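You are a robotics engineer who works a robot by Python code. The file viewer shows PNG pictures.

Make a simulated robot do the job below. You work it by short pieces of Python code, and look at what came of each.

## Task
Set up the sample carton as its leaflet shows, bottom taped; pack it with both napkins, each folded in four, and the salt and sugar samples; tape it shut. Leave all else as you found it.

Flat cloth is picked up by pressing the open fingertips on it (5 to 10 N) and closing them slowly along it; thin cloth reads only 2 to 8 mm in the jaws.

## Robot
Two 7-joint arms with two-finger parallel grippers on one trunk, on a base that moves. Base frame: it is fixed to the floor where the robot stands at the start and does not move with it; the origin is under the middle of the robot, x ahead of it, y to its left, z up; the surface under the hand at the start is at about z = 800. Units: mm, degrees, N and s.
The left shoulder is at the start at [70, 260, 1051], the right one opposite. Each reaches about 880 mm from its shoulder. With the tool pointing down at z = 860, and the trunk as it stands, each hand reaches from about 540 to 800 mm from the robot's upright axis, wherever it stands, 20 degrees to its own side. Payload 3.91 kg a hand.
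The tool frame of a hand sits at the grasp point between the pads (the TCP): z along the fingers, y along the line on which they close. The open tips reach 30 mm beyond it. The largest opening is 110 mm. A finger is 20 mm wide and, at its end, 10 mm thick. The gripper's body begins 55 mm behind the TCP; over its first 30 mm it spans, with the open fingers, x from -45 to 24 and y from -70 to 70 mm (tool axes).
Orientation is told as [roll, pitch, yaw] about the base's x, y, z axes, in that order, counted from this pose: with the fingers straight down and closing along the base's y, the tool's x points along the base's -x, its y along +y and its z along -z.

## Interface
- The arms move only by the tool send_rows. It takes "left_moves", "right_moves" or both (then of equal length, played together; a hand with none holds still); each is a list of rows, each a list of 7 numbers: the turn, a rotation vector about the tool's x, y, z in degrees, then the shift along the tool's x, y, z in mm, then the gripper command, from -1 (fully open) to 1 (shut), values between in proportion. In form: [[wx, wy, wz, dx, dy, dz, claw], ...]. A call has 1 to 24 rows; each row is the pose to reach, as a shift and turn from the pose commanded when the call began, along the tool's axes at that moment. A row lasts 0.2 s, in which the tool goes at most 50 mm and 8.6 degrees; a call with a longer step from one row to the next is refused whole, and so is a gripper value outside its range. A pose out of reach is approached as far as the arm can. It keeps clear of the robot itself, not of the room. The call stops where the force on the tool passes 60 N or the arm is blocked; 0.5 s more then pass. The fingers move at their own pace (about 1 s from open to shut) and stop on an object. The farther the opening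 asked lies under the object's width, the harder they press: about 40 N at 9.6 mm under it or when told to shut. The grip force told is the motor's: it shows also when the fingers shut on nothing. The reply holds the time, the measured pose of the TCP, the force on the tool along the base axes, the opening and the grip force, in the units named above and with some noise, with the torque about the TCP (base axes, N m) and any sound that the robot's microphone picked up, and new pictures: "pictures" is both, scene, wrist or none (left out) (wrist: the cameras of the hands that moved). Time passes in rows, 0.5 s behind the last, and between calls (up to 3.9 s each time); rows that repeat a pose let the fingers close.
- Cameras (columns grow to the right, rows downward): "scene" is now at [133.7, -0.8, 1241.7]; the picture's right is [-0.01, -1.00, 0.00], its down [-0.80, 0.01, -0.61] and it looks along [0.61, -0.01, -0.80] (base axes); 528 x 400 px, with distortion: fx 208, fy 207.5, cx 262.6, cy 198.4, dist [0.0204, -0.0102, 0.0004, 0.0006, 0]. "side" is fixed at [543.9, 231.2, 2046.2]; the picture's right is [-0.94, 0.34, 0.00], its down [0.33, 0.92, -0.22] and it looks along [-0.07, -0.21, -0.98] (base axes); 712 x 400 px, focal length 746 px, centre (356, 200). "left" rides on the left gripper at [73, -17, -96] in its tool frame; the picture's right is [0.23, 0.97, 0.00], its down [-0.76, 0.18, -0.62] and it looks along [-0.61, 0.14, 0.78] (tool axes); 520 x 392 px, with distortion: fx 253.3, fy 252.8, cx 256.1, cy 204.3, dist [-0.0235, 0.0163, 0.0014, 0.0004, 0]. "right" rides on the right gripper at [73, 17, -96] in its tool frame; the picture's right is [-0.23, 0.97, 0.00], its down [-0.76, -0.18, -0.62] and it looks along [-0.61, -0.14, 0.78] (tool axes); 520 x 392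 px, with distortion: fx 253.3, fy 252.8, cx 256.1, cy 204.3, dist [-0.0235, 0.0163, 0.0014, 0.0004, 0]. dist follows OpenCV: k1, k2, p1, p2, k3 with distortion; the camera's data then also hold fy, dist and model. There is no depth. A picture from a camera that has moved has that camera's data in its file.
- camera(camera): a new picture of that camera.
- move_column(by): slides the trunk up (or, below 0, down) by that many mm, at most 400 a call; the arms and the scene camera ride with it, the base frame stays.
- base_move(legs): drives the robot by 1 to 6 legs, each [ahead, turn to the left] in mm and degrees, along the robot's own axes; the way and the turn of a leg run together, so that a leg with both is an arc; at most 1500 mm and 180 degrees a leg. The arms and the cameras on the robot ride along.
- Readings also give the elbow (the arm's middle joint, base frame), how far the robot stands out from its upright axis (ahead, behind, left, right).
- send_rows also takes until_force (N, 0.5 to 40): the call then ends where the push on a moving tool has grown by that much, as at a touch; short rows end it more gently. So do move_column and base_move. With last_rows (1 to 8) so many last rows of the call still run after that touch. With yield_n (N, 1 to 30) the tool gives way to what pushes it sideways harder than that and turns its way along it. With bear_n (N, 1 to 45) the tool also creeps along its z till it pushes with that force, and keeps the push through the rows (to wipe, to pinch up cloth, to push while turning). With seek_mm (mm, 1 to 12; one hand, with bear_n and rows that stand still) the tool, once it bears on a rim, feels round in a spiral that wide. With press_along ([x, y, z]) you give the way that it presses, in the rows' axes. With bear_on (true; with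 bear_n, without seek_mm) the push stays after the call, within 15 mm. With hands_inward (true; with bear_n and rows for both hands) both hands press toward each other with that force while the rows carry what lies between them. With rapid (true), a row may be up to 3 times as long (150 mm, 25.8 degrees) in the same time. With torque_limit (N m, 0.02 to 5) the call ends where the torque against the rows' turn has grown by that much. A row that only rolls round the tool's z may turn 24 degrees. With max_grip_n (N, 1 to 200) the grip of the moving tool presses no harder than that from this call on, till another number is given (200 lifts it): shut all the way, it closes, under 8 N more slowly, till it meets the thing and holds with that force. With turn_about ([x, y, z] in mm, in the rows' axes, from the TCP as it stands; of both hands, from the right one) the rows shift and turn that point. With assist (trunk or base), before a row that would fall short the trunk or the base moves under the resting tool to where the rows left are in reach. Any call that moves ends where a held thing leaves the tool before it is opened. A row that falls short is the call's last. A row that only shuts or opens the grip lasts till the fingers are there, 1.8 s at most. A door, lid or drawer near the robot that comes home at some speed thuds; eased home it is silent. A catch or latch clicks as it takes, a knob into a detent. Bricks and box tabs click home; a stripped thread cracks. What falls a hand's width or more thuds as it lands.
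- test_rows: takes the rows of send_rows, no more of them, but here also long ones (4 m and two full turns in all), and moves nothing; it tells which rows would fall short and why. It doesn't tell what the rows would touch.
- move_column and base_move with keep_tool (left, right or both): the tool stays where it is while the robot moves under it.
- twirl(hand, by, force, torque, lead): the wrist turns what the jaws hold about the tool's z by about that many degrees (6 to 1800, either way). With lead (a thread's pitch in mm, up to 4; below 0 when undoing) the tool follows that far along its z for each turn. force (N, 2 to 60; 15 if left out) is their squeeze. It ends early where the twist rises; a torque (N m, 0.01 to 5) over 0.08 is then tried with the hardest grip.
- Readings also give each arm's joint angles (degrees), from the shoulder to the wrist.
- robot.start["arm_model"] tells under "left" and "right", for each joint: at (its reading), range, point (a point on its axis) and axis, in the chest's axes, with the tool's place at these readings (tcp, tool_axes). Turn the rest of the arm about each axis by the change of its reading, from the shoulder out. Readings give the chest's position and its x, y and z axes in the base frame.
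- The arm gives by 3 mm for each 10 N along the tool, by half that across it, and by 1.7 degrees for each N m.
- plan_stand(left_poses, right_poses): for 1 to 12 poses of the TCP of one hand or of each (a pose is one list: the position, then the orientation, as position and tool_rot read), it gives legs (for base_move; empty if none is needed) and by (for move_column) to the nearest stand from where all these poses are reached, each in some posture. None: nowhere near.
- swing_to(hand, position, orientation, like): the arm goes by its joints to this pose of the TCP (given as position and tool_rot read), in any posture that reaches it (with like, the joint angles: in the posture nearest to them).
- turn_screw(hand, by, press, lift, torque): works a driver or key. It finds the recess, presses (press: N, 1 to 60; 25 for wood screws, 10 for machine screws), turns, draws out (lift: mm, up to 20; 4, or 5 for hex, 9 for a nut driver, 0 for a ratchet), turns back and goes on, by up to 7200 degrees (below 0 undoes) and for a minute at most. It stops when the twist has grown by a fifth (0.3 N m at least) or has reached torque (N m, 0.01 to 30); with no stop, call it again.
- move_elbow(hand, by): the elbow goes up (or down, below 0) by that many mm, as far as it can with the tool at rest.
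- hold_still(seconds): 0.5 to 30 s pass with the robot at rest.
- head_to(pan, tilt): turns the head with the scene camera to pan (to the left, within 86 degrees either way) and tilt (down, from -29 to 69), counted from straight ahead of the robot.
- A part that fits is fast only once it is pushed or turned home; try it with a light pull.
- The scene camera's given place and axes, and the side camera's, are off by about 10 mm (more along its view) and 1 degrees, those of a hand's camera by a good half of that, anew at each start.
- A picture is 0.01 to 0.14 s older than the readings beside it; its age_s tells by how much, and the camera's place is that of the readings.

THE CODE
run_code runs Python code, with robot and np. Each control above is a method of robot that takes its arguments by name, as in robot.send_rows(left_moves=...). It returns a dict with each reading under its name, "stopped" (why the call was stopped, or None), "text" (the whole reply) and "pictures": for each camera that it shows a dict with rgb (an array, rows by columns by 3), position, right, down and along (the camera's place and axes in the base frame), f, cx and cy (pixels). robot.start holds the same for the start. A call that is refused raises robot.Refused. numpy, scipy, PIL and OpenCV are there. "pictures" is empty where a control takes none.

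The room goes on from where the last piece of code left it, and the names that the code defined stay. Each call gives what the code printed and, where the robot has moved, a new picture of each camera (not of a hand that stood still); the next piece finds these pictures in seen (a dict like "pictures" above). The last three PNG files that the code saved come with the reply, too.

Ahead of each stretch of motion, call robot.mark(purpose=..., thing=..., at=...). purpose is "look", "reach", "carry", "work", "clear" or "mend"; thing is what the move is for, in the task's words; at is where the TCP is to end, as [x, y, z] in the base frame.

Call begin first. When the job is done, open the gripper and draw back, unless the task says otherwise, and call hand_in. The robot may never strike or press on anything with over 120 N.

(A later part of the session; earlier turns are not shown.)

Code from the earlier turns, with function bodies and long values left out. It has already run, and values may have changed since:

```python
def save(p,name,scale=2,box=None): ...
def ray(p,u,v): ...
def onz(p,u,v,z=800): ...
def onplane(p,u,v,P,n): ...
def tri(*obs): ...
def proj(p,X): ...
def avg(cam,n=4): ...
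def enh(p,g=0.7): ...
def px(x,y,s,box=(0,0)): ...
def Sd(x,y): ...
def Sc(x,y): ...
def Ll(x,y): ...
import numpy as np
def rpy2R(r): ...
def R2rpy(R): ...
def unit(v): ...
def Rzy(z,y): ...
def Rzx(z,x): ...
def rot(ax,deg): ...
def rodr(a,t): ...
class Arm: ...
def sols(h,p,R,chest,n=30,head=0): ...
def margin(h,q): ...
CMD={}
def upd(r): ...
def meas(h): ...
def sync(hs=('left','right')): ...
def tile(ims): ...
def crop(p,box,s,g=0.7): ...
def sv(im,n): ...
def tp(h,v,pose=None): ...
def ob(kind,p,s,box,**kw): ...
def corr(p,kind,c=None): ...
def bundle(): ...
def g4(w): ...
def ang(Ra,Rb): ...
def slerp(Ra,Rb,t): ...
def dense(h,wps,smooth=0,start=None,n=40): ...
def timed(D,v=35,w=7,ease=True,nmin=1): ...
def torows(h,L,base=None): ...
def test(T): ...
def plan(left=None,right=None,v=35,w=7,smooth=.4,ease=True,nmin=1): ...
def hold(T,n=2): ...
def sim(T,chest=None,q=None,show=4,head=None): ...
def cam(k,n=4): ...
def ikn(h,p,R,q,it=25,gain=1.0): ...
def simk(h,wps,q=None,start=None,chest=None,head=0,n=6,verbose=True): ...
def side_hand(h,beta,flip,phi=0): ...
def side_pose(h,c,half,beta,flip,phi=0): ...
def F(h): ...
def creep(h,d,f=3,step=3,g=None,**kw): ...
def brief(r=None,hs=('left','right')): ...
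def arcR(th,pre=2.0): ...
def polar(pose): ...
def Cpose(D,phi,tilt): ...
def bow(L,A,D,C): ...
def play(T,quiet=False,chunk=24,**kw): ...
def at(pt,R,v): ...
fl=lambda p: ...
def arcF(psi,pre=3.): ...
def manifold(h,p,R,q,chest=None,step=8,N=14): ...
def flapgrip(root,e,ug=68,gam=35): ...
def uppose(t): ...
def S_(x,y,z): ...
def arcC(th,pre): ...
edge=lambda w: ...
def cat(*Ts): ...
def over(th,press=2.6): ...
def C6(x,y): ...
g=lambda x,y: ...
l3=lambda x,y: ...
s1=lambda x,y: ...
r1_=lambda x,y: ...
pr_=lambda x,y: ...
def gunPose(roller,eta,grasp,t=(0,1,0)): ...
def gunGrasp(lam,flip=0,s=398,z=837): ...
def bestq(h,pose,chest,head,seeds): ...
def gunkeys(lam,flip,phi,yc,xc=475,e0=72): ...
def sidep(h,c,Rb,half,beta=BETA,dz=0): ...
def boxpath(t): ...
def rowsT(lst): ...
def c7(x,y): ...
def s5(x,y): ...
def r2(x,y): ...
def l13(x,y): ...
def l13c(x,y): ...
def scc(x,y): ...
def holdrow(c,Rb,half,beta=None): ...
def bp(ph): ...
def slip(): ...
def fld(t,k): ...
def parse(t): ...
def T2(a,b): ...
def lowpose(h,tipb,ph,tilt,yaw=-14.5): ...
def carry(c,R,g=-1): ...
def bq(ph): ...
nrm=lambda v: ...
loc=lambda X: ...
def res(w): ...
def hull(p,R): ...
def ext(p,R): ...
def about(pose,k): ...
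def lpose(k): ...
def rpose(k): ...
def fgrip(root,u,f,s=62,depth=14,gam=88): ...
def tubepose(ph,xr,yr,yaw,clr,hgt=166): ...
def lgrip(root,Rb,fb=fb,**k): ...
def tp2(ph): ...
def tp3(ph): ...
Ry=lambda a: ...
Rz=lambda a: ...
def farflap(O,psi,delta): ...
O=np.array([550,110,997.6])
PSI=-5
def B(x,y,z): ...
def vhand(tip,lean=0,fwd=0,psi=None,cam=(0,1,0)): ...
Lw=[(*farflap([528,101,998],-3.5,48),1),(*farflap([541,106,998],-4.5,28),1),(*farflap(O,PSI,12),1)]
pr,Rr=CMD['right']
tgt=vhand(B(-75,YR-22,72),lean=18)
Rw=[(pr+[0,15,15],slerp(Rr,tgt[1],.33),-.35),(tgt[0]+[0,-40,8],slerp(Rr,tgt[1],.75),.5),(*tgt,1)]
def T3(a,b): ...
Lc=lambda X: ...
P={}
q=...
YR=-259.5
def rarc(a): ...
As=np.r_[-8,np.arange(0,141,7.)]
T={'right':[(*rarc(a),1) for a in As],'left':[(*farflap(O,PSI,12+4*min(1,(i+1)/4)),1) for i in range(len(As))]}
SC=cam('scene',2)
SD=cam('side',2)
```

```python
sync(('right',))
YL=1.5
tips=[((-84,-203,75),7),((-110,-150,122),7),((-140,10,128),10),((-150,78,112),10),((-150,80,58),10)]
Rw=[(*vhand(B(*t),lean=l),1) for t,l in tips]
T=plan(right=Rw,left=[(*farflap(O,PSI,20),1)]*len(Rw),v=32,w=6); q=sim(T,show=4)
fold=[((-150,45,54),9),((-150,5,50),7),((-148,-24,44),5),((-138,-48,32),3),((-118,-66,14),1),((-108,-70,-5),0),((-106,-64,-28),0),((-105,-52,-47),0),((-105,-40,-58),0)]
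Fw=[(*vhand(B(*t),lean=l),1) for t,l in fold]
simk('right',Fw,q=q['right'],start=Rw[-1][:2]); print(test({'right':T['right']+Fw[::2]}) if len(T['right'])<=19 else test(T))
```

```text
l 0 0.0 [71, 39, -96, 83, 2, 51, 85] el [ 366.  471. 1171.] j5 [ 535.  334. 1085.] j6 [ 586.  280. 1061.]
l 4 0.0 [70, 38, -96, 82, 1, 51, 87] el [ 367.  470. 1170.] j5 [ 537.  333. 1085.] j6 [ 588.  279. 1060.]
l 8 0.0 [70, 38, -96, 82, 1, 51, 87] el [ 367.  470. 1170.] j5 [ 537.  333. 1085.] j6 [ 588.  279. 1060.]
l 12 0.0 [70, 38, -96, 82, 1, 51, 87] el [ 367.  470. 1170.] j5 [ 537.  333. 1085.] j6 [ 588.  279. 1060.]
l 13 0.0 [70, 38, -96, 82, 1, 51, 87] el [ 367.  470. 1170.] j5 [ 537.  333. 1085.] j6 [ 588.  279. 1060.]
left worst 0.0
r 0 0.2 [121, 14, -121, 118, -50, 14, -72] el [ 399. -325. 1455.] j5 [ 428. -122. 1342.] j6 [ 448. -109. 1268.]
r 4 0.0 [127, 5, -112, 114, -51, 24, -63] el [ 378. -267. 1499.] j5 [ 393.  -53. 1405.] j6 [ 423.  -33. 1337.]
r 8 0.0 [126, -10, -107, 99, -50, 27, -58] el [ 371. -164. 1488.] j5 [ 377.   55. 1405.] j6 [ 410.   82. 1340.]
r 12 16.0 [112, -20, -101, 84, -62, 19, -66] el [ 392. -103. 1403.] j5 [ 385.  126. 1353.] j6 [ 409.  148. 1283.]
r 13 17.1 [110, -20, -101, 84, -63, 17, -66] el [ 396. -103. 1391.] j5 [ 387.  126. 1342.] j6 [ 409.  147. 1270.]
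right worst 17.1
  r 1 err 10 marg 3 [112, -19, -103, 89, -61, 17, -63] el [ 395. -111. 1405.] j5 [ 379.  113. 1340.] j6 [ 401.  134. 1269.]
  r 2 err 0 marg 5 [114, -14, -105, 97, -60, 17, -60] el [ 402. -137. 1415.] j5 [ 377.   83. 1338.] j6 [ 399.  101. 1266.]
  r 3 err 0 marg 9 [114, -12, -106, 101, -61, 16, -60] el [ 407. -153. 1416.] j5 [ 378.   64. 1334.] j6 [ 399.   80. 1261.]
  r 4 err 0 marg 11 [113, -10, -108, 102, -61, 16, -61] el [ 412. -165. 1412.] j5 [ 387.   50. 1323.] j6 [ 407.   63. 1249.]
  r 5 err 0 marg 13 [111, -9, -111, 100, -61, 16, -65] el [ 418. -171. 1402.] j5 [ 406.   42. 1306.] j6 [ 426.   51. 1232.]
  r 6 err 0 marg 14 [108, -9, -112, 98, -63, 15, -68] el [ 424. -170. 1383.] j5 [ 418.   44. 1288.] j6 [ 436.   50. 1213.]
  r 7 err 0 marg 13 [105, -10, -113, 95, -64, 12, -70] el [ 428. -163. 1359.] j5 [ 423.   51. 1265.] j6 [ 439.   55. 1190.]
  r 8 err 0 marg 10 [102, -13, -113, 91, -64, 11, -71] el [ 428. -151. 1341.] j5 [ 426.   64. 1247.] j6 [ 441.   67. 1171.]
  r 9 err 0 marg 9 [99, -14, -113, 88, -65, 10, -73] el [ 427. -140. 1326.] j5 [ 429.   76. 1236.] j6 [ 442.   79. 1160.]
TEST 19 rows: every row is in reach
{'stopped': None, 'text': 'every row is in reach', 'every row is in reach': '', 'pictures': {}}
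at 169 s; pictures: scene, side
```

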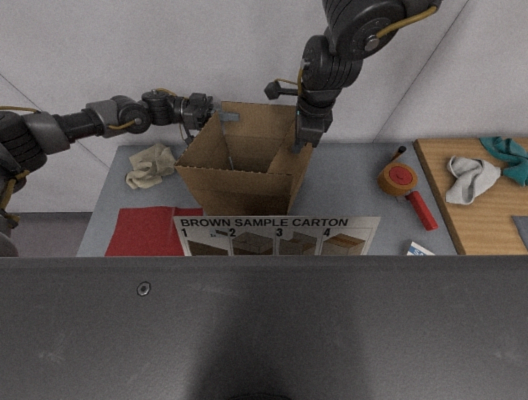

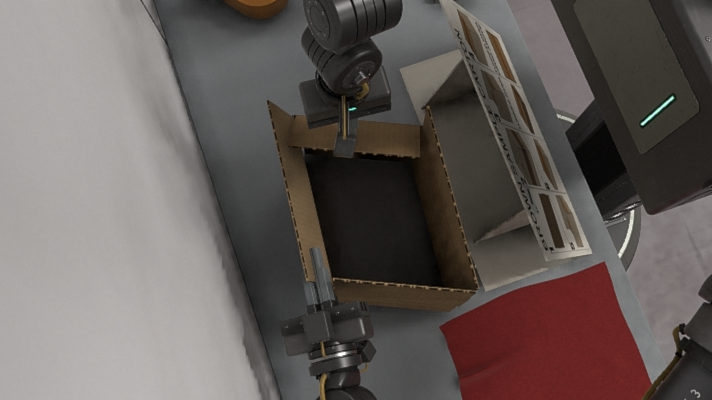

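```python
tips=[((-84,-203,78),8),((-108,-150,124),12),((-132,10,130),20),((-140,84,112),20),((-140,85,60),20)]
Rw=[(*vhand(B(*t),lean=l),1) for t,l in tips]
T=plan(right=Rw,left=[(*farflap(O,PSI,20),1)]*len(Rw),v=32,w=6); q=sim({'right':T['right']},show=0)
robot.mark(purpose='reach',thing='short flap of the sample carton',at=fl(Rw[-1][0]))
r=play(T)
if not r['stopped']:
    fold=[((-142,45,55),17),((-144,5,51),12),((-142,-24,45),8),((-132,-48,33),4),((-116,-66,15),1),((-108,-70,-4),0)]
    T=plan(right=[(*vhand(B(*t),lean=l),1) for t,l in fold],v=9,w=3)
    robot.mark(purpose='work',thing='short flap of the sample carton',at=fl(T['right'][-1][0]))
    r=play(T,until_force=14)
print('tip',Lc(tp('right',[0,0,30])))
SC=cam('scene',2);SD=cam('side',2);R_=cam('right',2)
sv(crop(SC,(130,40,390,230),5),'sc.png'); sv(crop(SD,(200,0,560,340),4),'sd.png')
```

```text
right worst 0.2
NOTE ['stops so far: 1, the hardest at 67 N']
stopped: None | clock 172.4
L [567.5, 90.0, 1054.1] [-85.5, -70.1, -9.9] F [1.7, -0.3, -2.1] M [-0.26, 0.06, -0.08] w 2.7 40.6 q [70, 38, -96, 82, 1, 51, 87]
R [413.7, 196.2, 1091.3] [-0.9, 19.9, -95.0] F [-0.1, -0.9, 20.6] M [-0.19, 0.25, -0.03] w 0.0 30.9 q [116, -17, -110, 90, -43, 16, -59]
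NOTE ['stops so far: 1, the hardest at 67 N']
stopped: stopped in row 22 (right hand): the force on the tool changed by as much as was asked; the commanded pose now lies on the row's line, as far along as the tool got | clock 180.2
R [430.0, 51.1, 1033.1] [-0.3, 0.1, -94.5] F [-1.7, 0.1, 3.7] M [0.04, -0.18, -0.03] w 0.0 31.1 q [116, -12, -120, 100, -51, 19, -63]
tip [-114.6  -69.1    5.5]
at 180 s; pictures: scene, right, left, side, sc.png, sd.png
```

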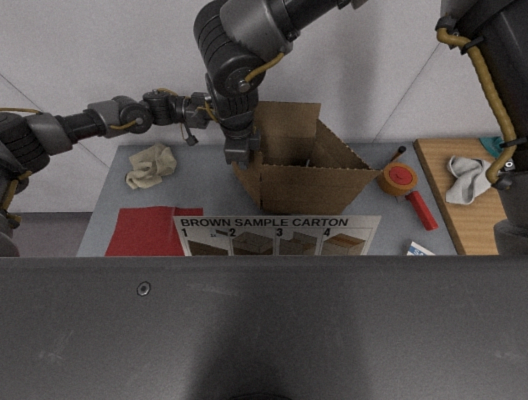

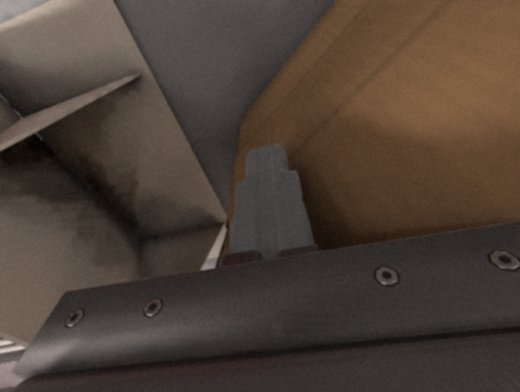

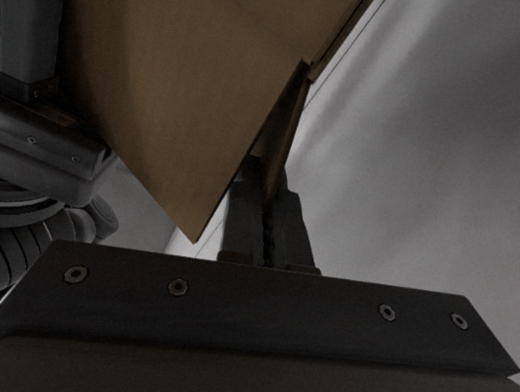

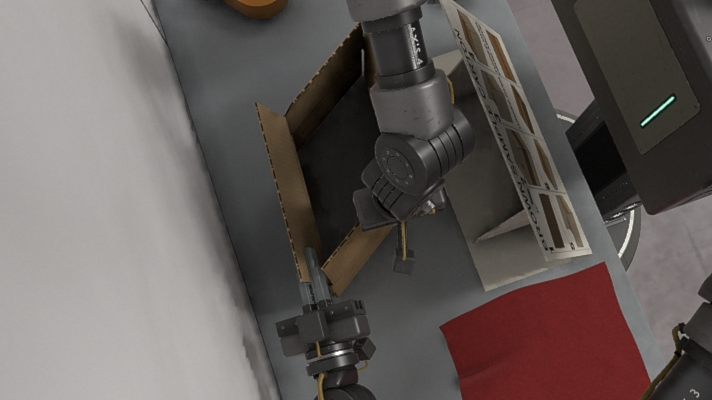

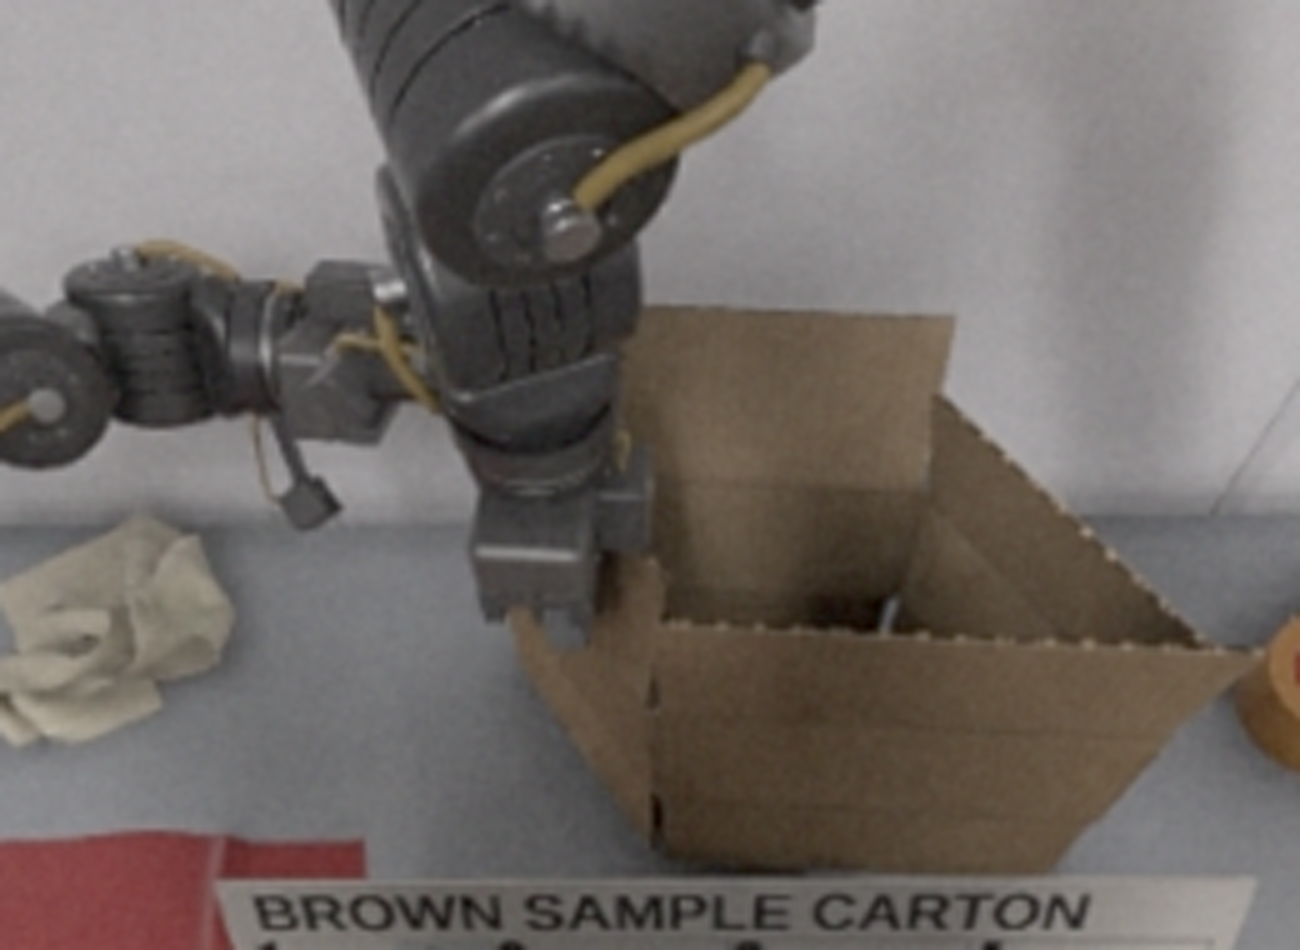

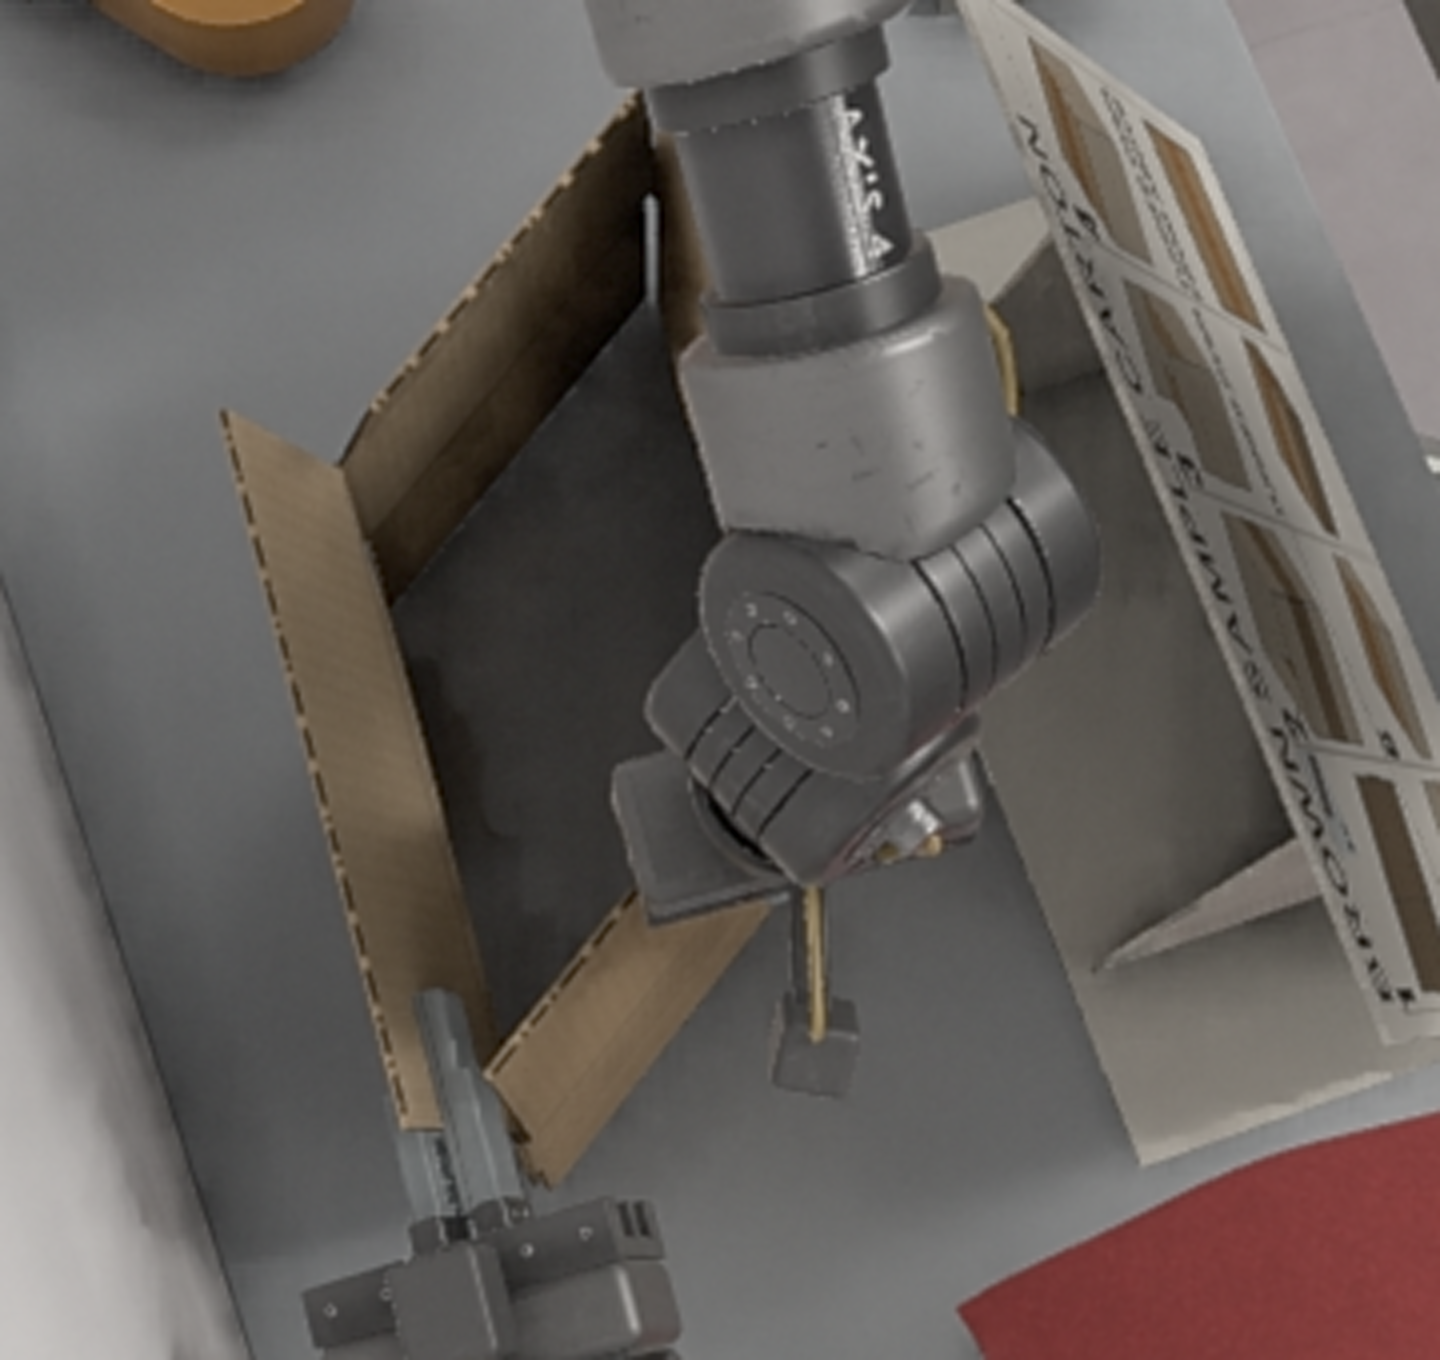

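```python
P={}
for n,a,b in[('tipR',(954,316),(223,410)),('shortR far',(938,394),(372,408)),('shortR near',(1262,655),(640,92)),('rootR',(924,488),(338,466))]:
    X,e=T3(a,b); print(n,X,e,Lc(X)); P[n]=X
L=cam('left',2)
print('shortL far',Lc(tri((L,195,242),(SD,*px(484,1076,4,(200,0))))[0]),tri((L,195,242),(SD,*px(484,1076,4,(200,0))))[1])
for n,q in[('near L',(664,624)),('near R',(1262,655))]: print(n,Lc(onz(SC,*px(*q,5,(130,40)),1092)))
for n,q in[('bot near R',(652,305)),('bot far R',(392,606))]: print(n,Lc(onz(SD,*px(*q,4,(200,0)),800)))
sv(tile([crop(L,(0,0,520,392),1.5),crop(R_,(0,0,520,392),1.5)]),'lr.png')
```

```text
tipR [ 562.  -148.1 1088. ] [0.7, 0.7] [  34.4 -256.1   90.4]
shortR far [ 513.8 -134.6 1082.5] [0.3, 0.3] [ -14.7 -246.8   84.9]
shortR near [ 377.2 -249.2 1052.6] [20.3, 20.3] [-140.8 -372.9   55. ]
rootR [ 530.3 -148.3  998.9] [0.7, 0.7] [   2.9 -259.     1.3]
shortL far [  3.7 -13.1  90.1] [0.4, 0.4]
near L [-167.1 -124.6   94.4]
near R [-165.2 -372.5   94.4]
bot near R [-146.3 -370.3 -197.6]
bot far R [  -1.  -264.3 -197.6]
at 180 s; pictures: lr.png
```

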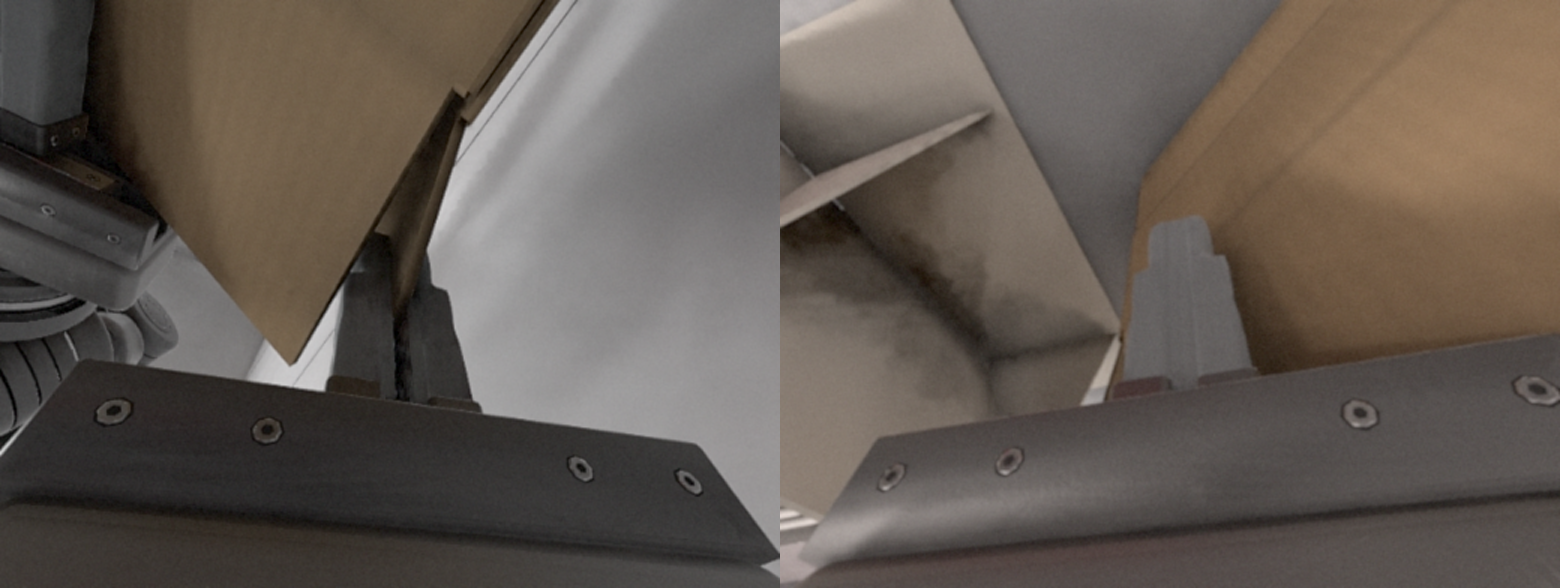

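```python
sync(('right',))
tips=[((-112,-60,30),2),((-85,-20,60),6),((-52,15,66),8)]
Rw=[(*vhand(B(*t),lean=l),1) for t,l in tips]
T=plan(right=Rw,left=[(*farflap(O,PSI,d),1) for d in(22,25,27)],v=16,w=4); q=sim(T,show=0); print(ext(*T['left'][-1][:2]))
robot.mark(purpose='mend',thing='sample carton',at=fl(Rw[-1][0]))
r=play(T)
def look(n=2,scb=(130,40,390,230),sdb=(200,0,560,340)):
    global SC,SD,L,R_
    SC=cam('scene',n);SD=cam('side',n);R_=cam('right',n);L=cam('left',n)
    sv(crop(SC,scb,5),'sc.png'); sv(crop(SD,sdb,4),'sd.png')
look()
```

```text
left worst 0.1
right worst 0.2
(array([508.,  54., 950.]), array([ 671.,  285., 1133.]))
NOTE ['stops so far: 1, the hardest at 67 N']
stopped: None | clock 183.1
L [576.5, 89.9, 1051.0] [-86.6, -62.9, -8.4] F [1.2, -1.0, 0.3] M [0.05, 0.08, -0.05] w 2.7 39.9 q [69, 37, -93, 80, -1, 52, 93]
R [500.0, 125.1, 1091.6] [-0.2, 7.7, -95.1] F [0.4, -0.2, -0.1] M [0.04, 0.05, 0.0] w 0.0 31.1 q [118, -17, -119, 78, -49, 32, -73]
at 183 s; pictures: scene, right, left, side, sc.png, sd.png
```

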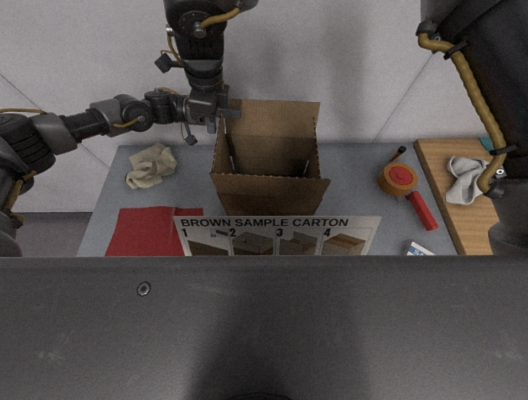

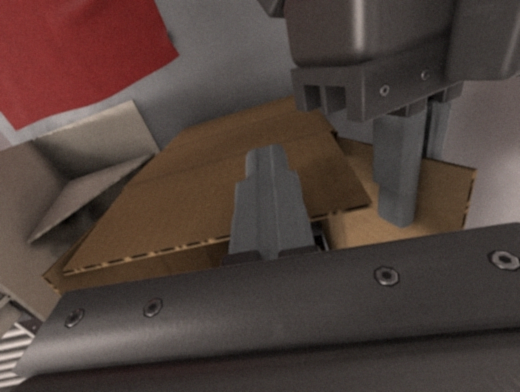

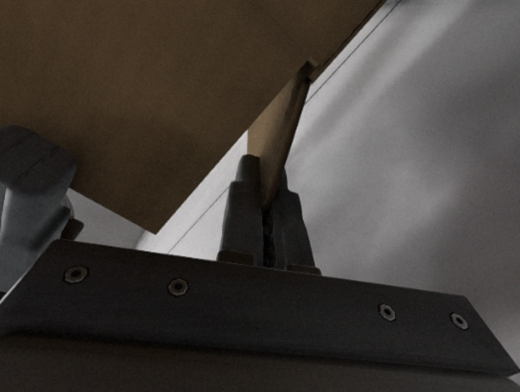

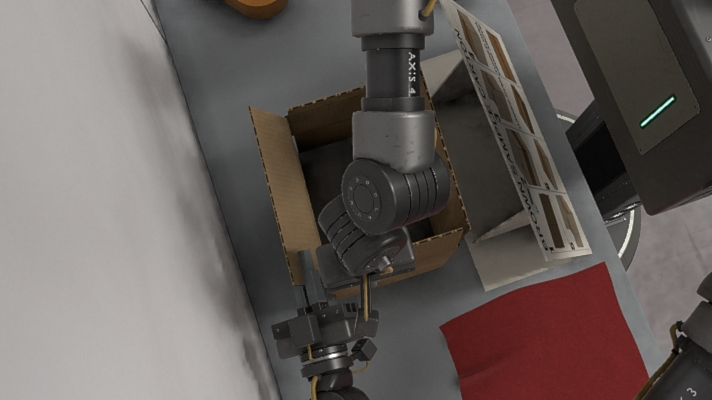

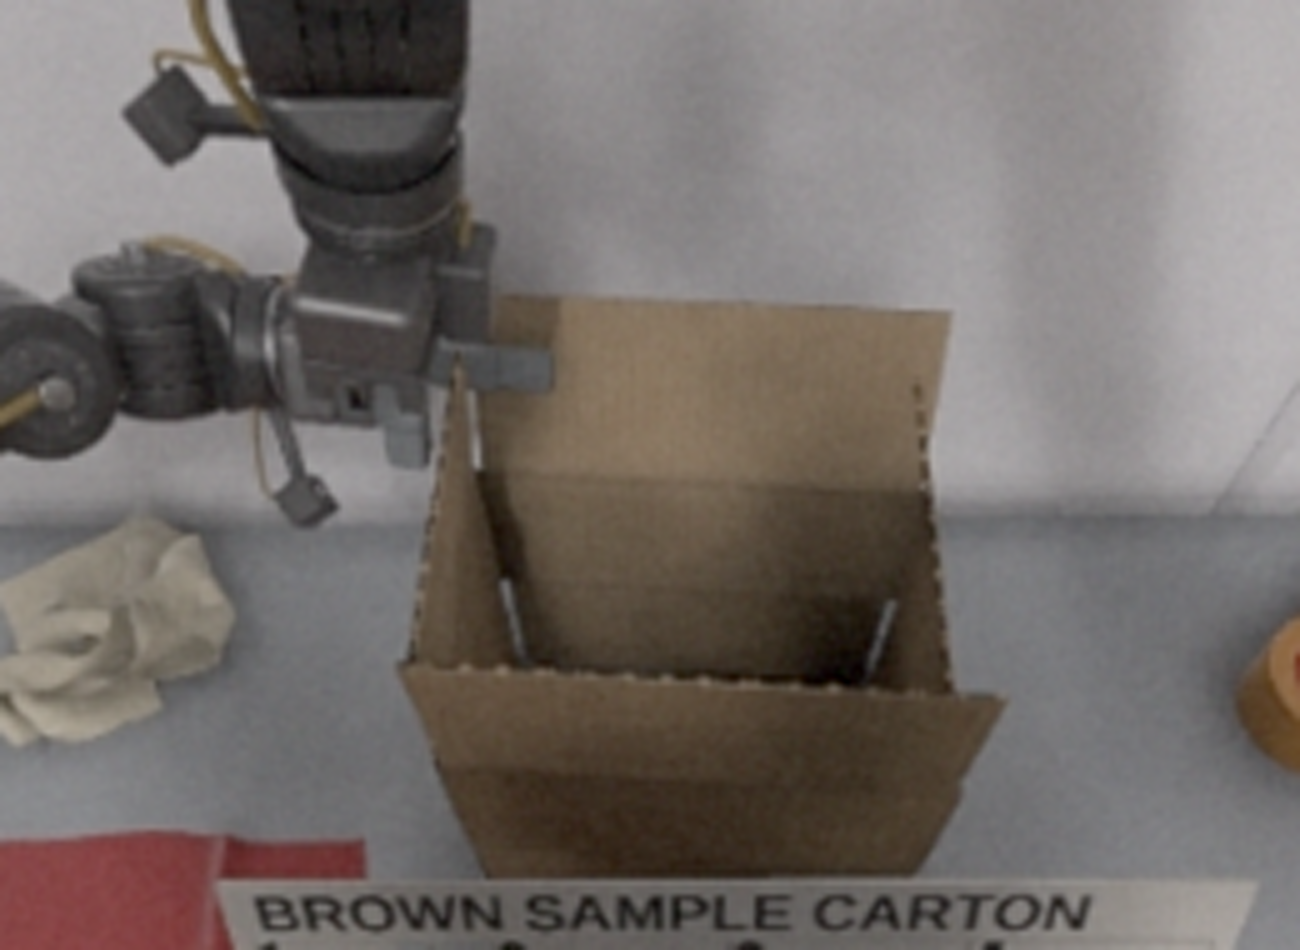

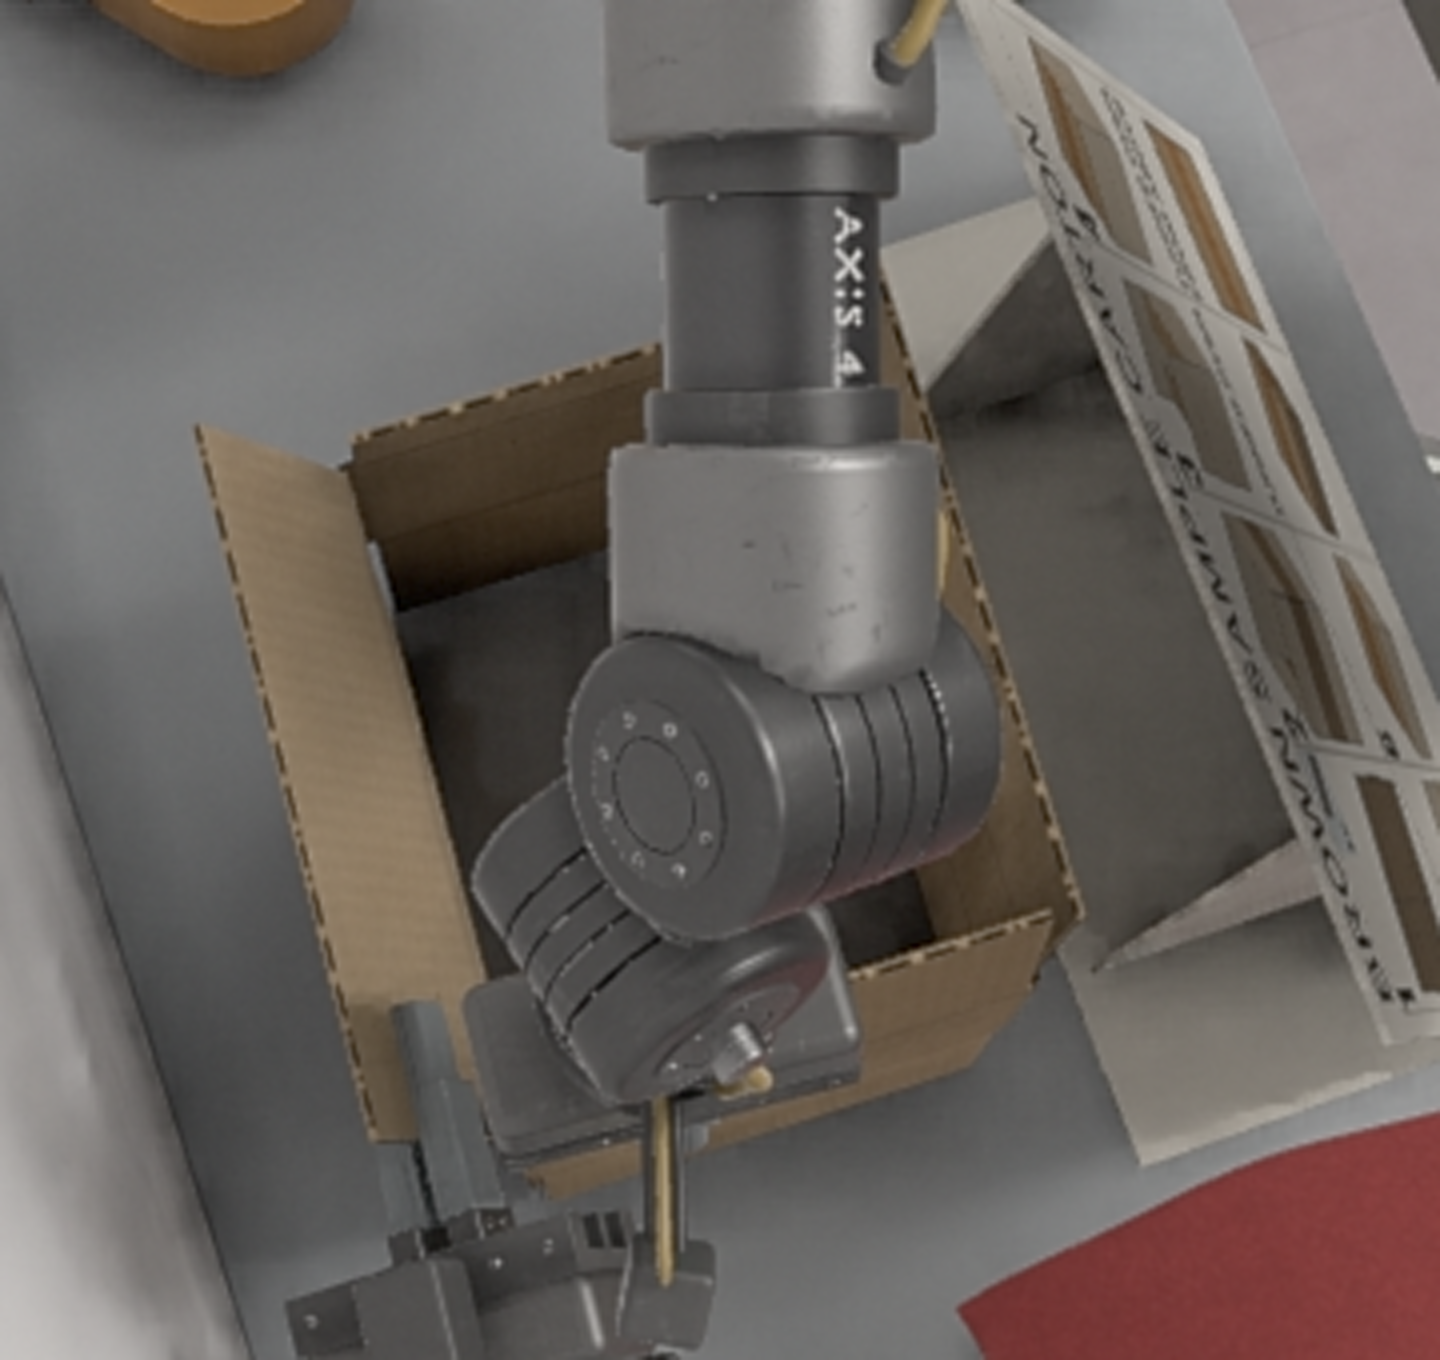

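```python
sync(('right',))
fold=[((-27,6,69),8),((-25,-15,68),8),((-25,-38,58),8),((-25,-56,43),8),((-27,-67,25),7),((-50,-72,10),4),((-84,-72,0),0)]
T=plan(right=[(*vhand(B(*t),lean=l),1) for t,l in fold],v=10,w=3); q=sim(T,show=0); print(len(T['right']))
robot.mark(purpose='work',thing='short flap of the sample carton',at=fl(T['right'][-1][0]))
r=play(T,until_force=13)
print('tip',Lc(tp('right',[0,0,30])))
look()
```

```text
right worst 0.2
20
NOTE ['stops so far: 1, the hardest at 67 N']
stopped: None | clock 190.7
R [461.1, 45.7, 1029.7] [0.3, -0.1, -95.2] F [4.4, -0.8, 5.7] M [-0.04, -0.1, 0.03] w 0.0 30.1 q [115, -12, -122, 95, -51, 21, -68]
tip [-82.8 -71.9   2.1]
at 191 s; pictures: scene, right, side, sc.png, sd.png
```

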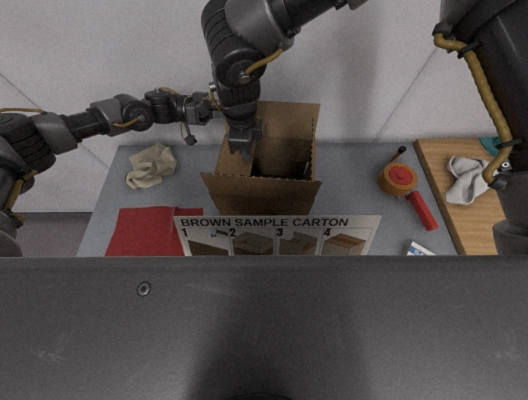

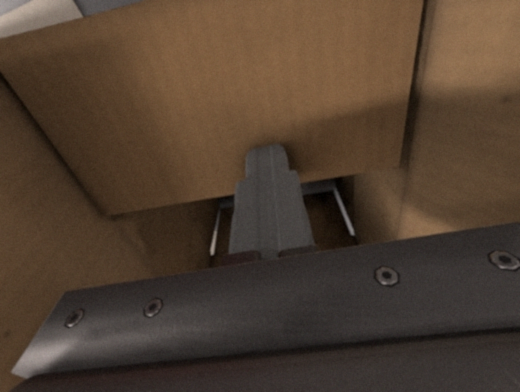

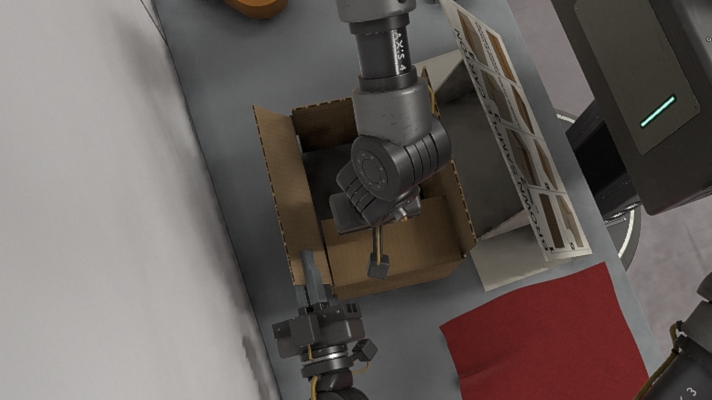

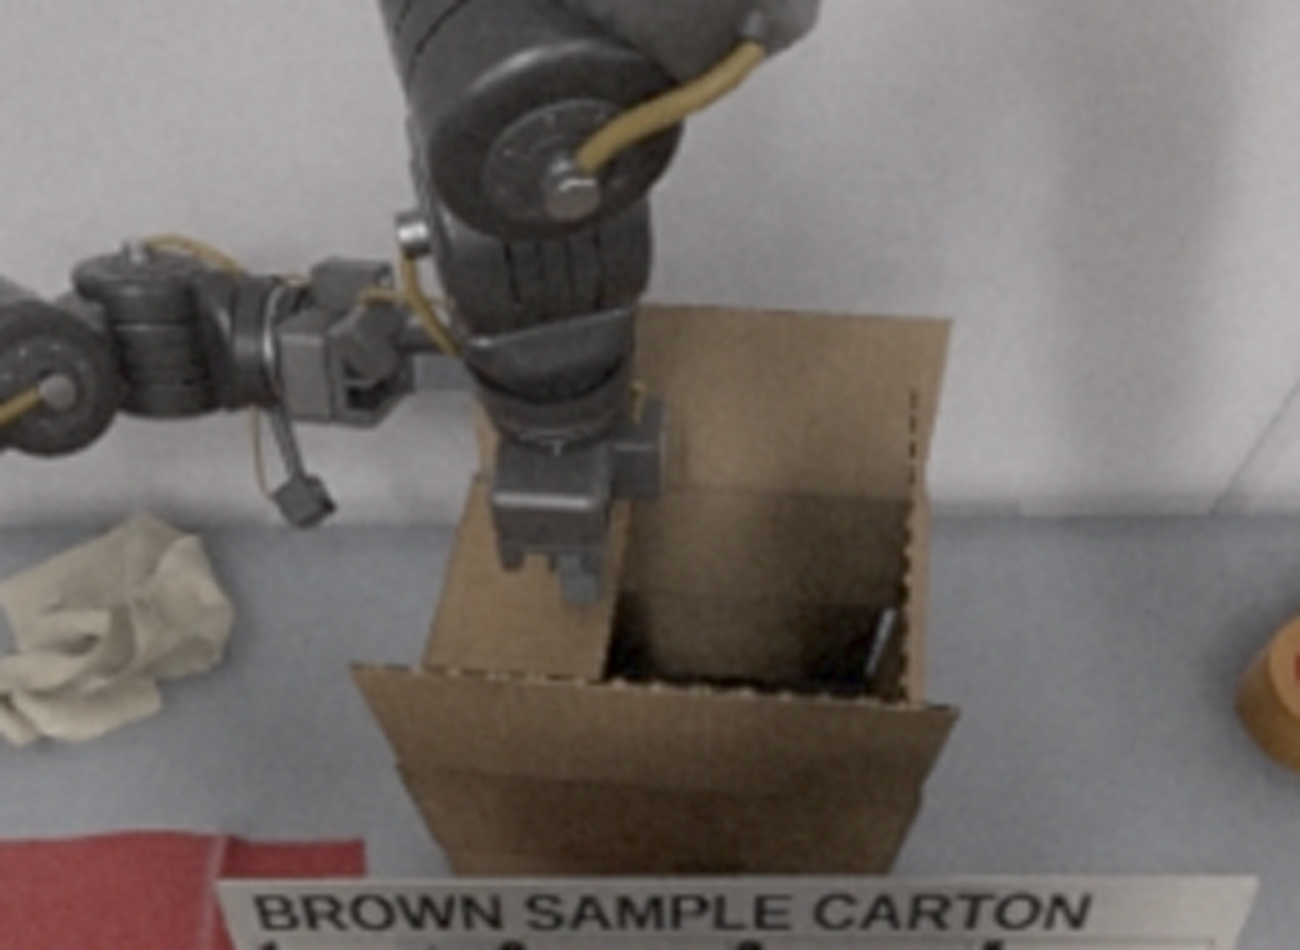

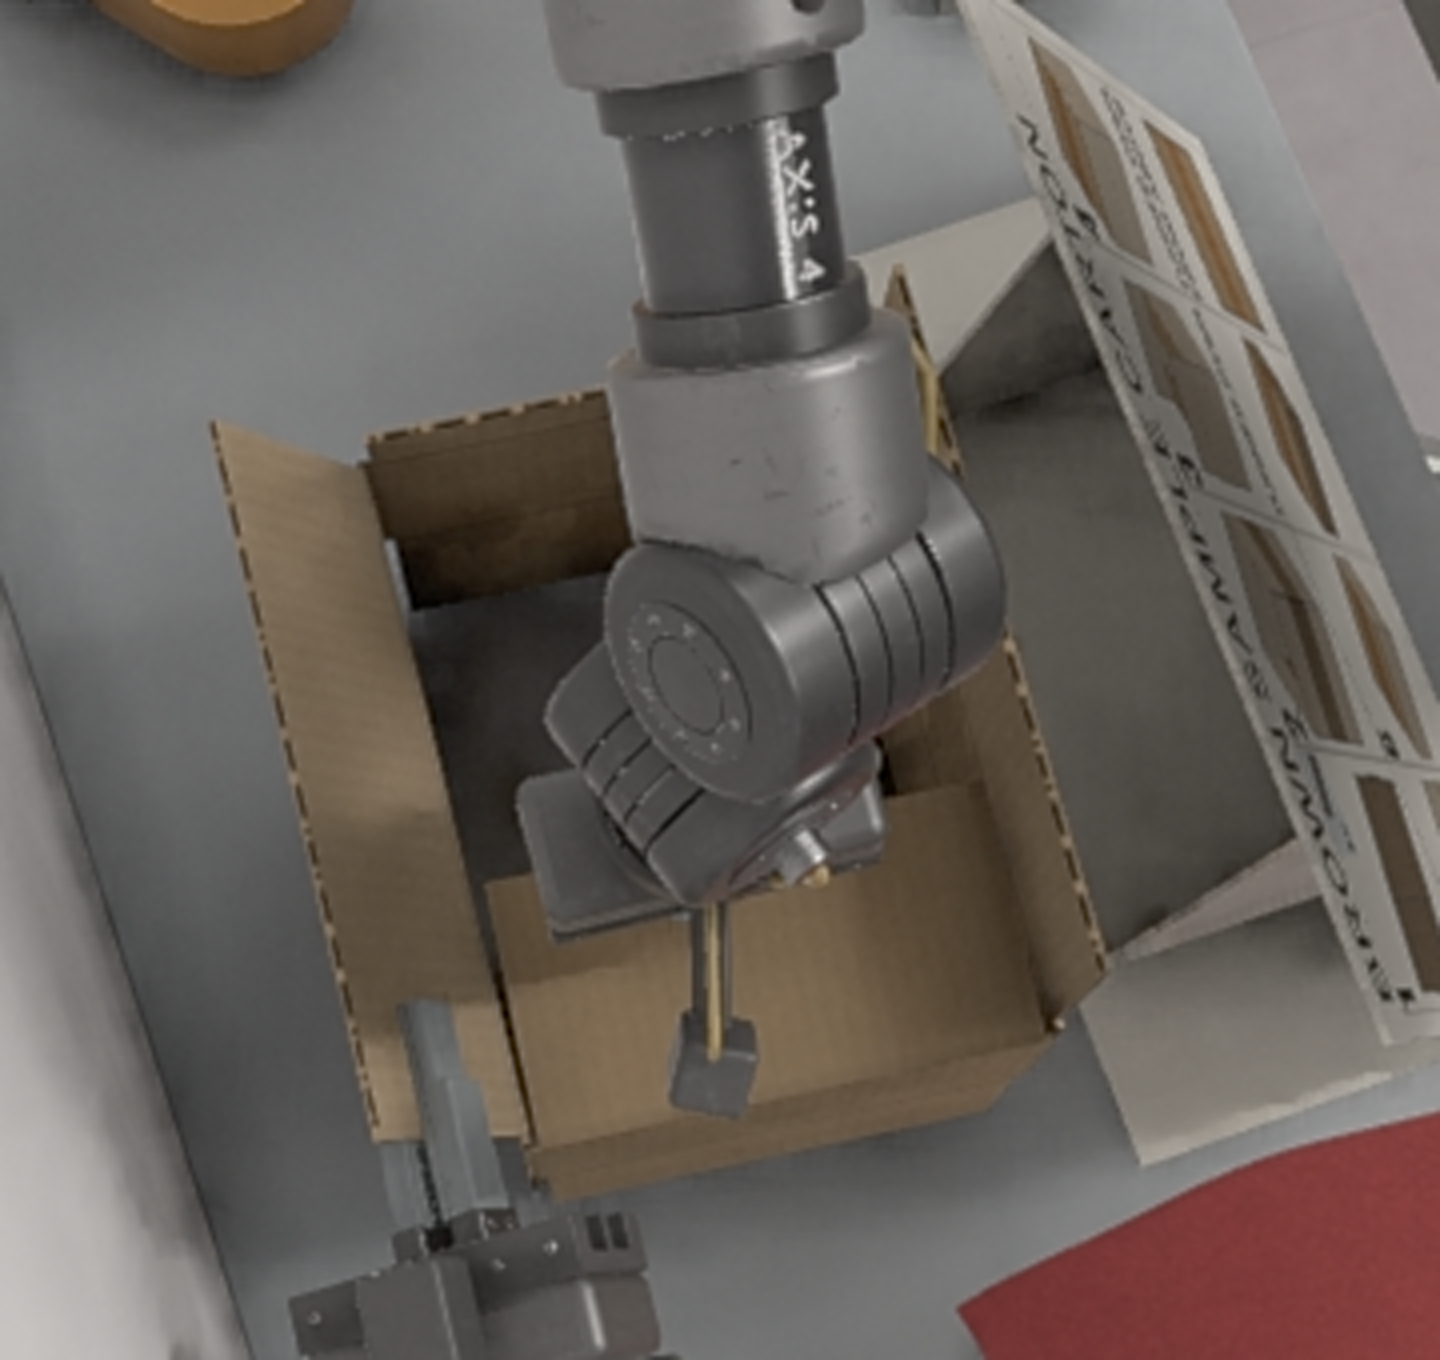

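```python
As=np.arange(96,143,5.)
T={'right':[(*vhand(B(-86,0.5-72*np.sin(np.radians(a)),72*np.cos(np.radians(a)))),1) for a in As]}; q=sim(T,show=0)
robot.mark(purpose='work',thing='short flap of the sample carton',at=fl(T['right'][-1][0]))
r=play(T,until_force=15)
print('tip',Lc(tp('right',[0,0,30])))
look()
```

```text
right worst 0.1
NOTE ['stops so far: 1, the hardest at 67 N']
stopped: stopped in row 10 (right hand): the force on the tool changed by as much as was asked; the commanded pose now lies on the row's line, as far along as the tool got | clock 193.9
R [460.2, 66.4, 978.3] [0.2, -0.4, -95.4] F [-0.1, -1.6, 2.4] M [-0.02, 0.04, 0.0] w 0.0 31.2 q [105, -15, -120, 88, -57, 16, -71]
tip [-85.6 -51.5 -49.3]
at 194 s; pictures: scene, right, side, sc.png, sd.png
```

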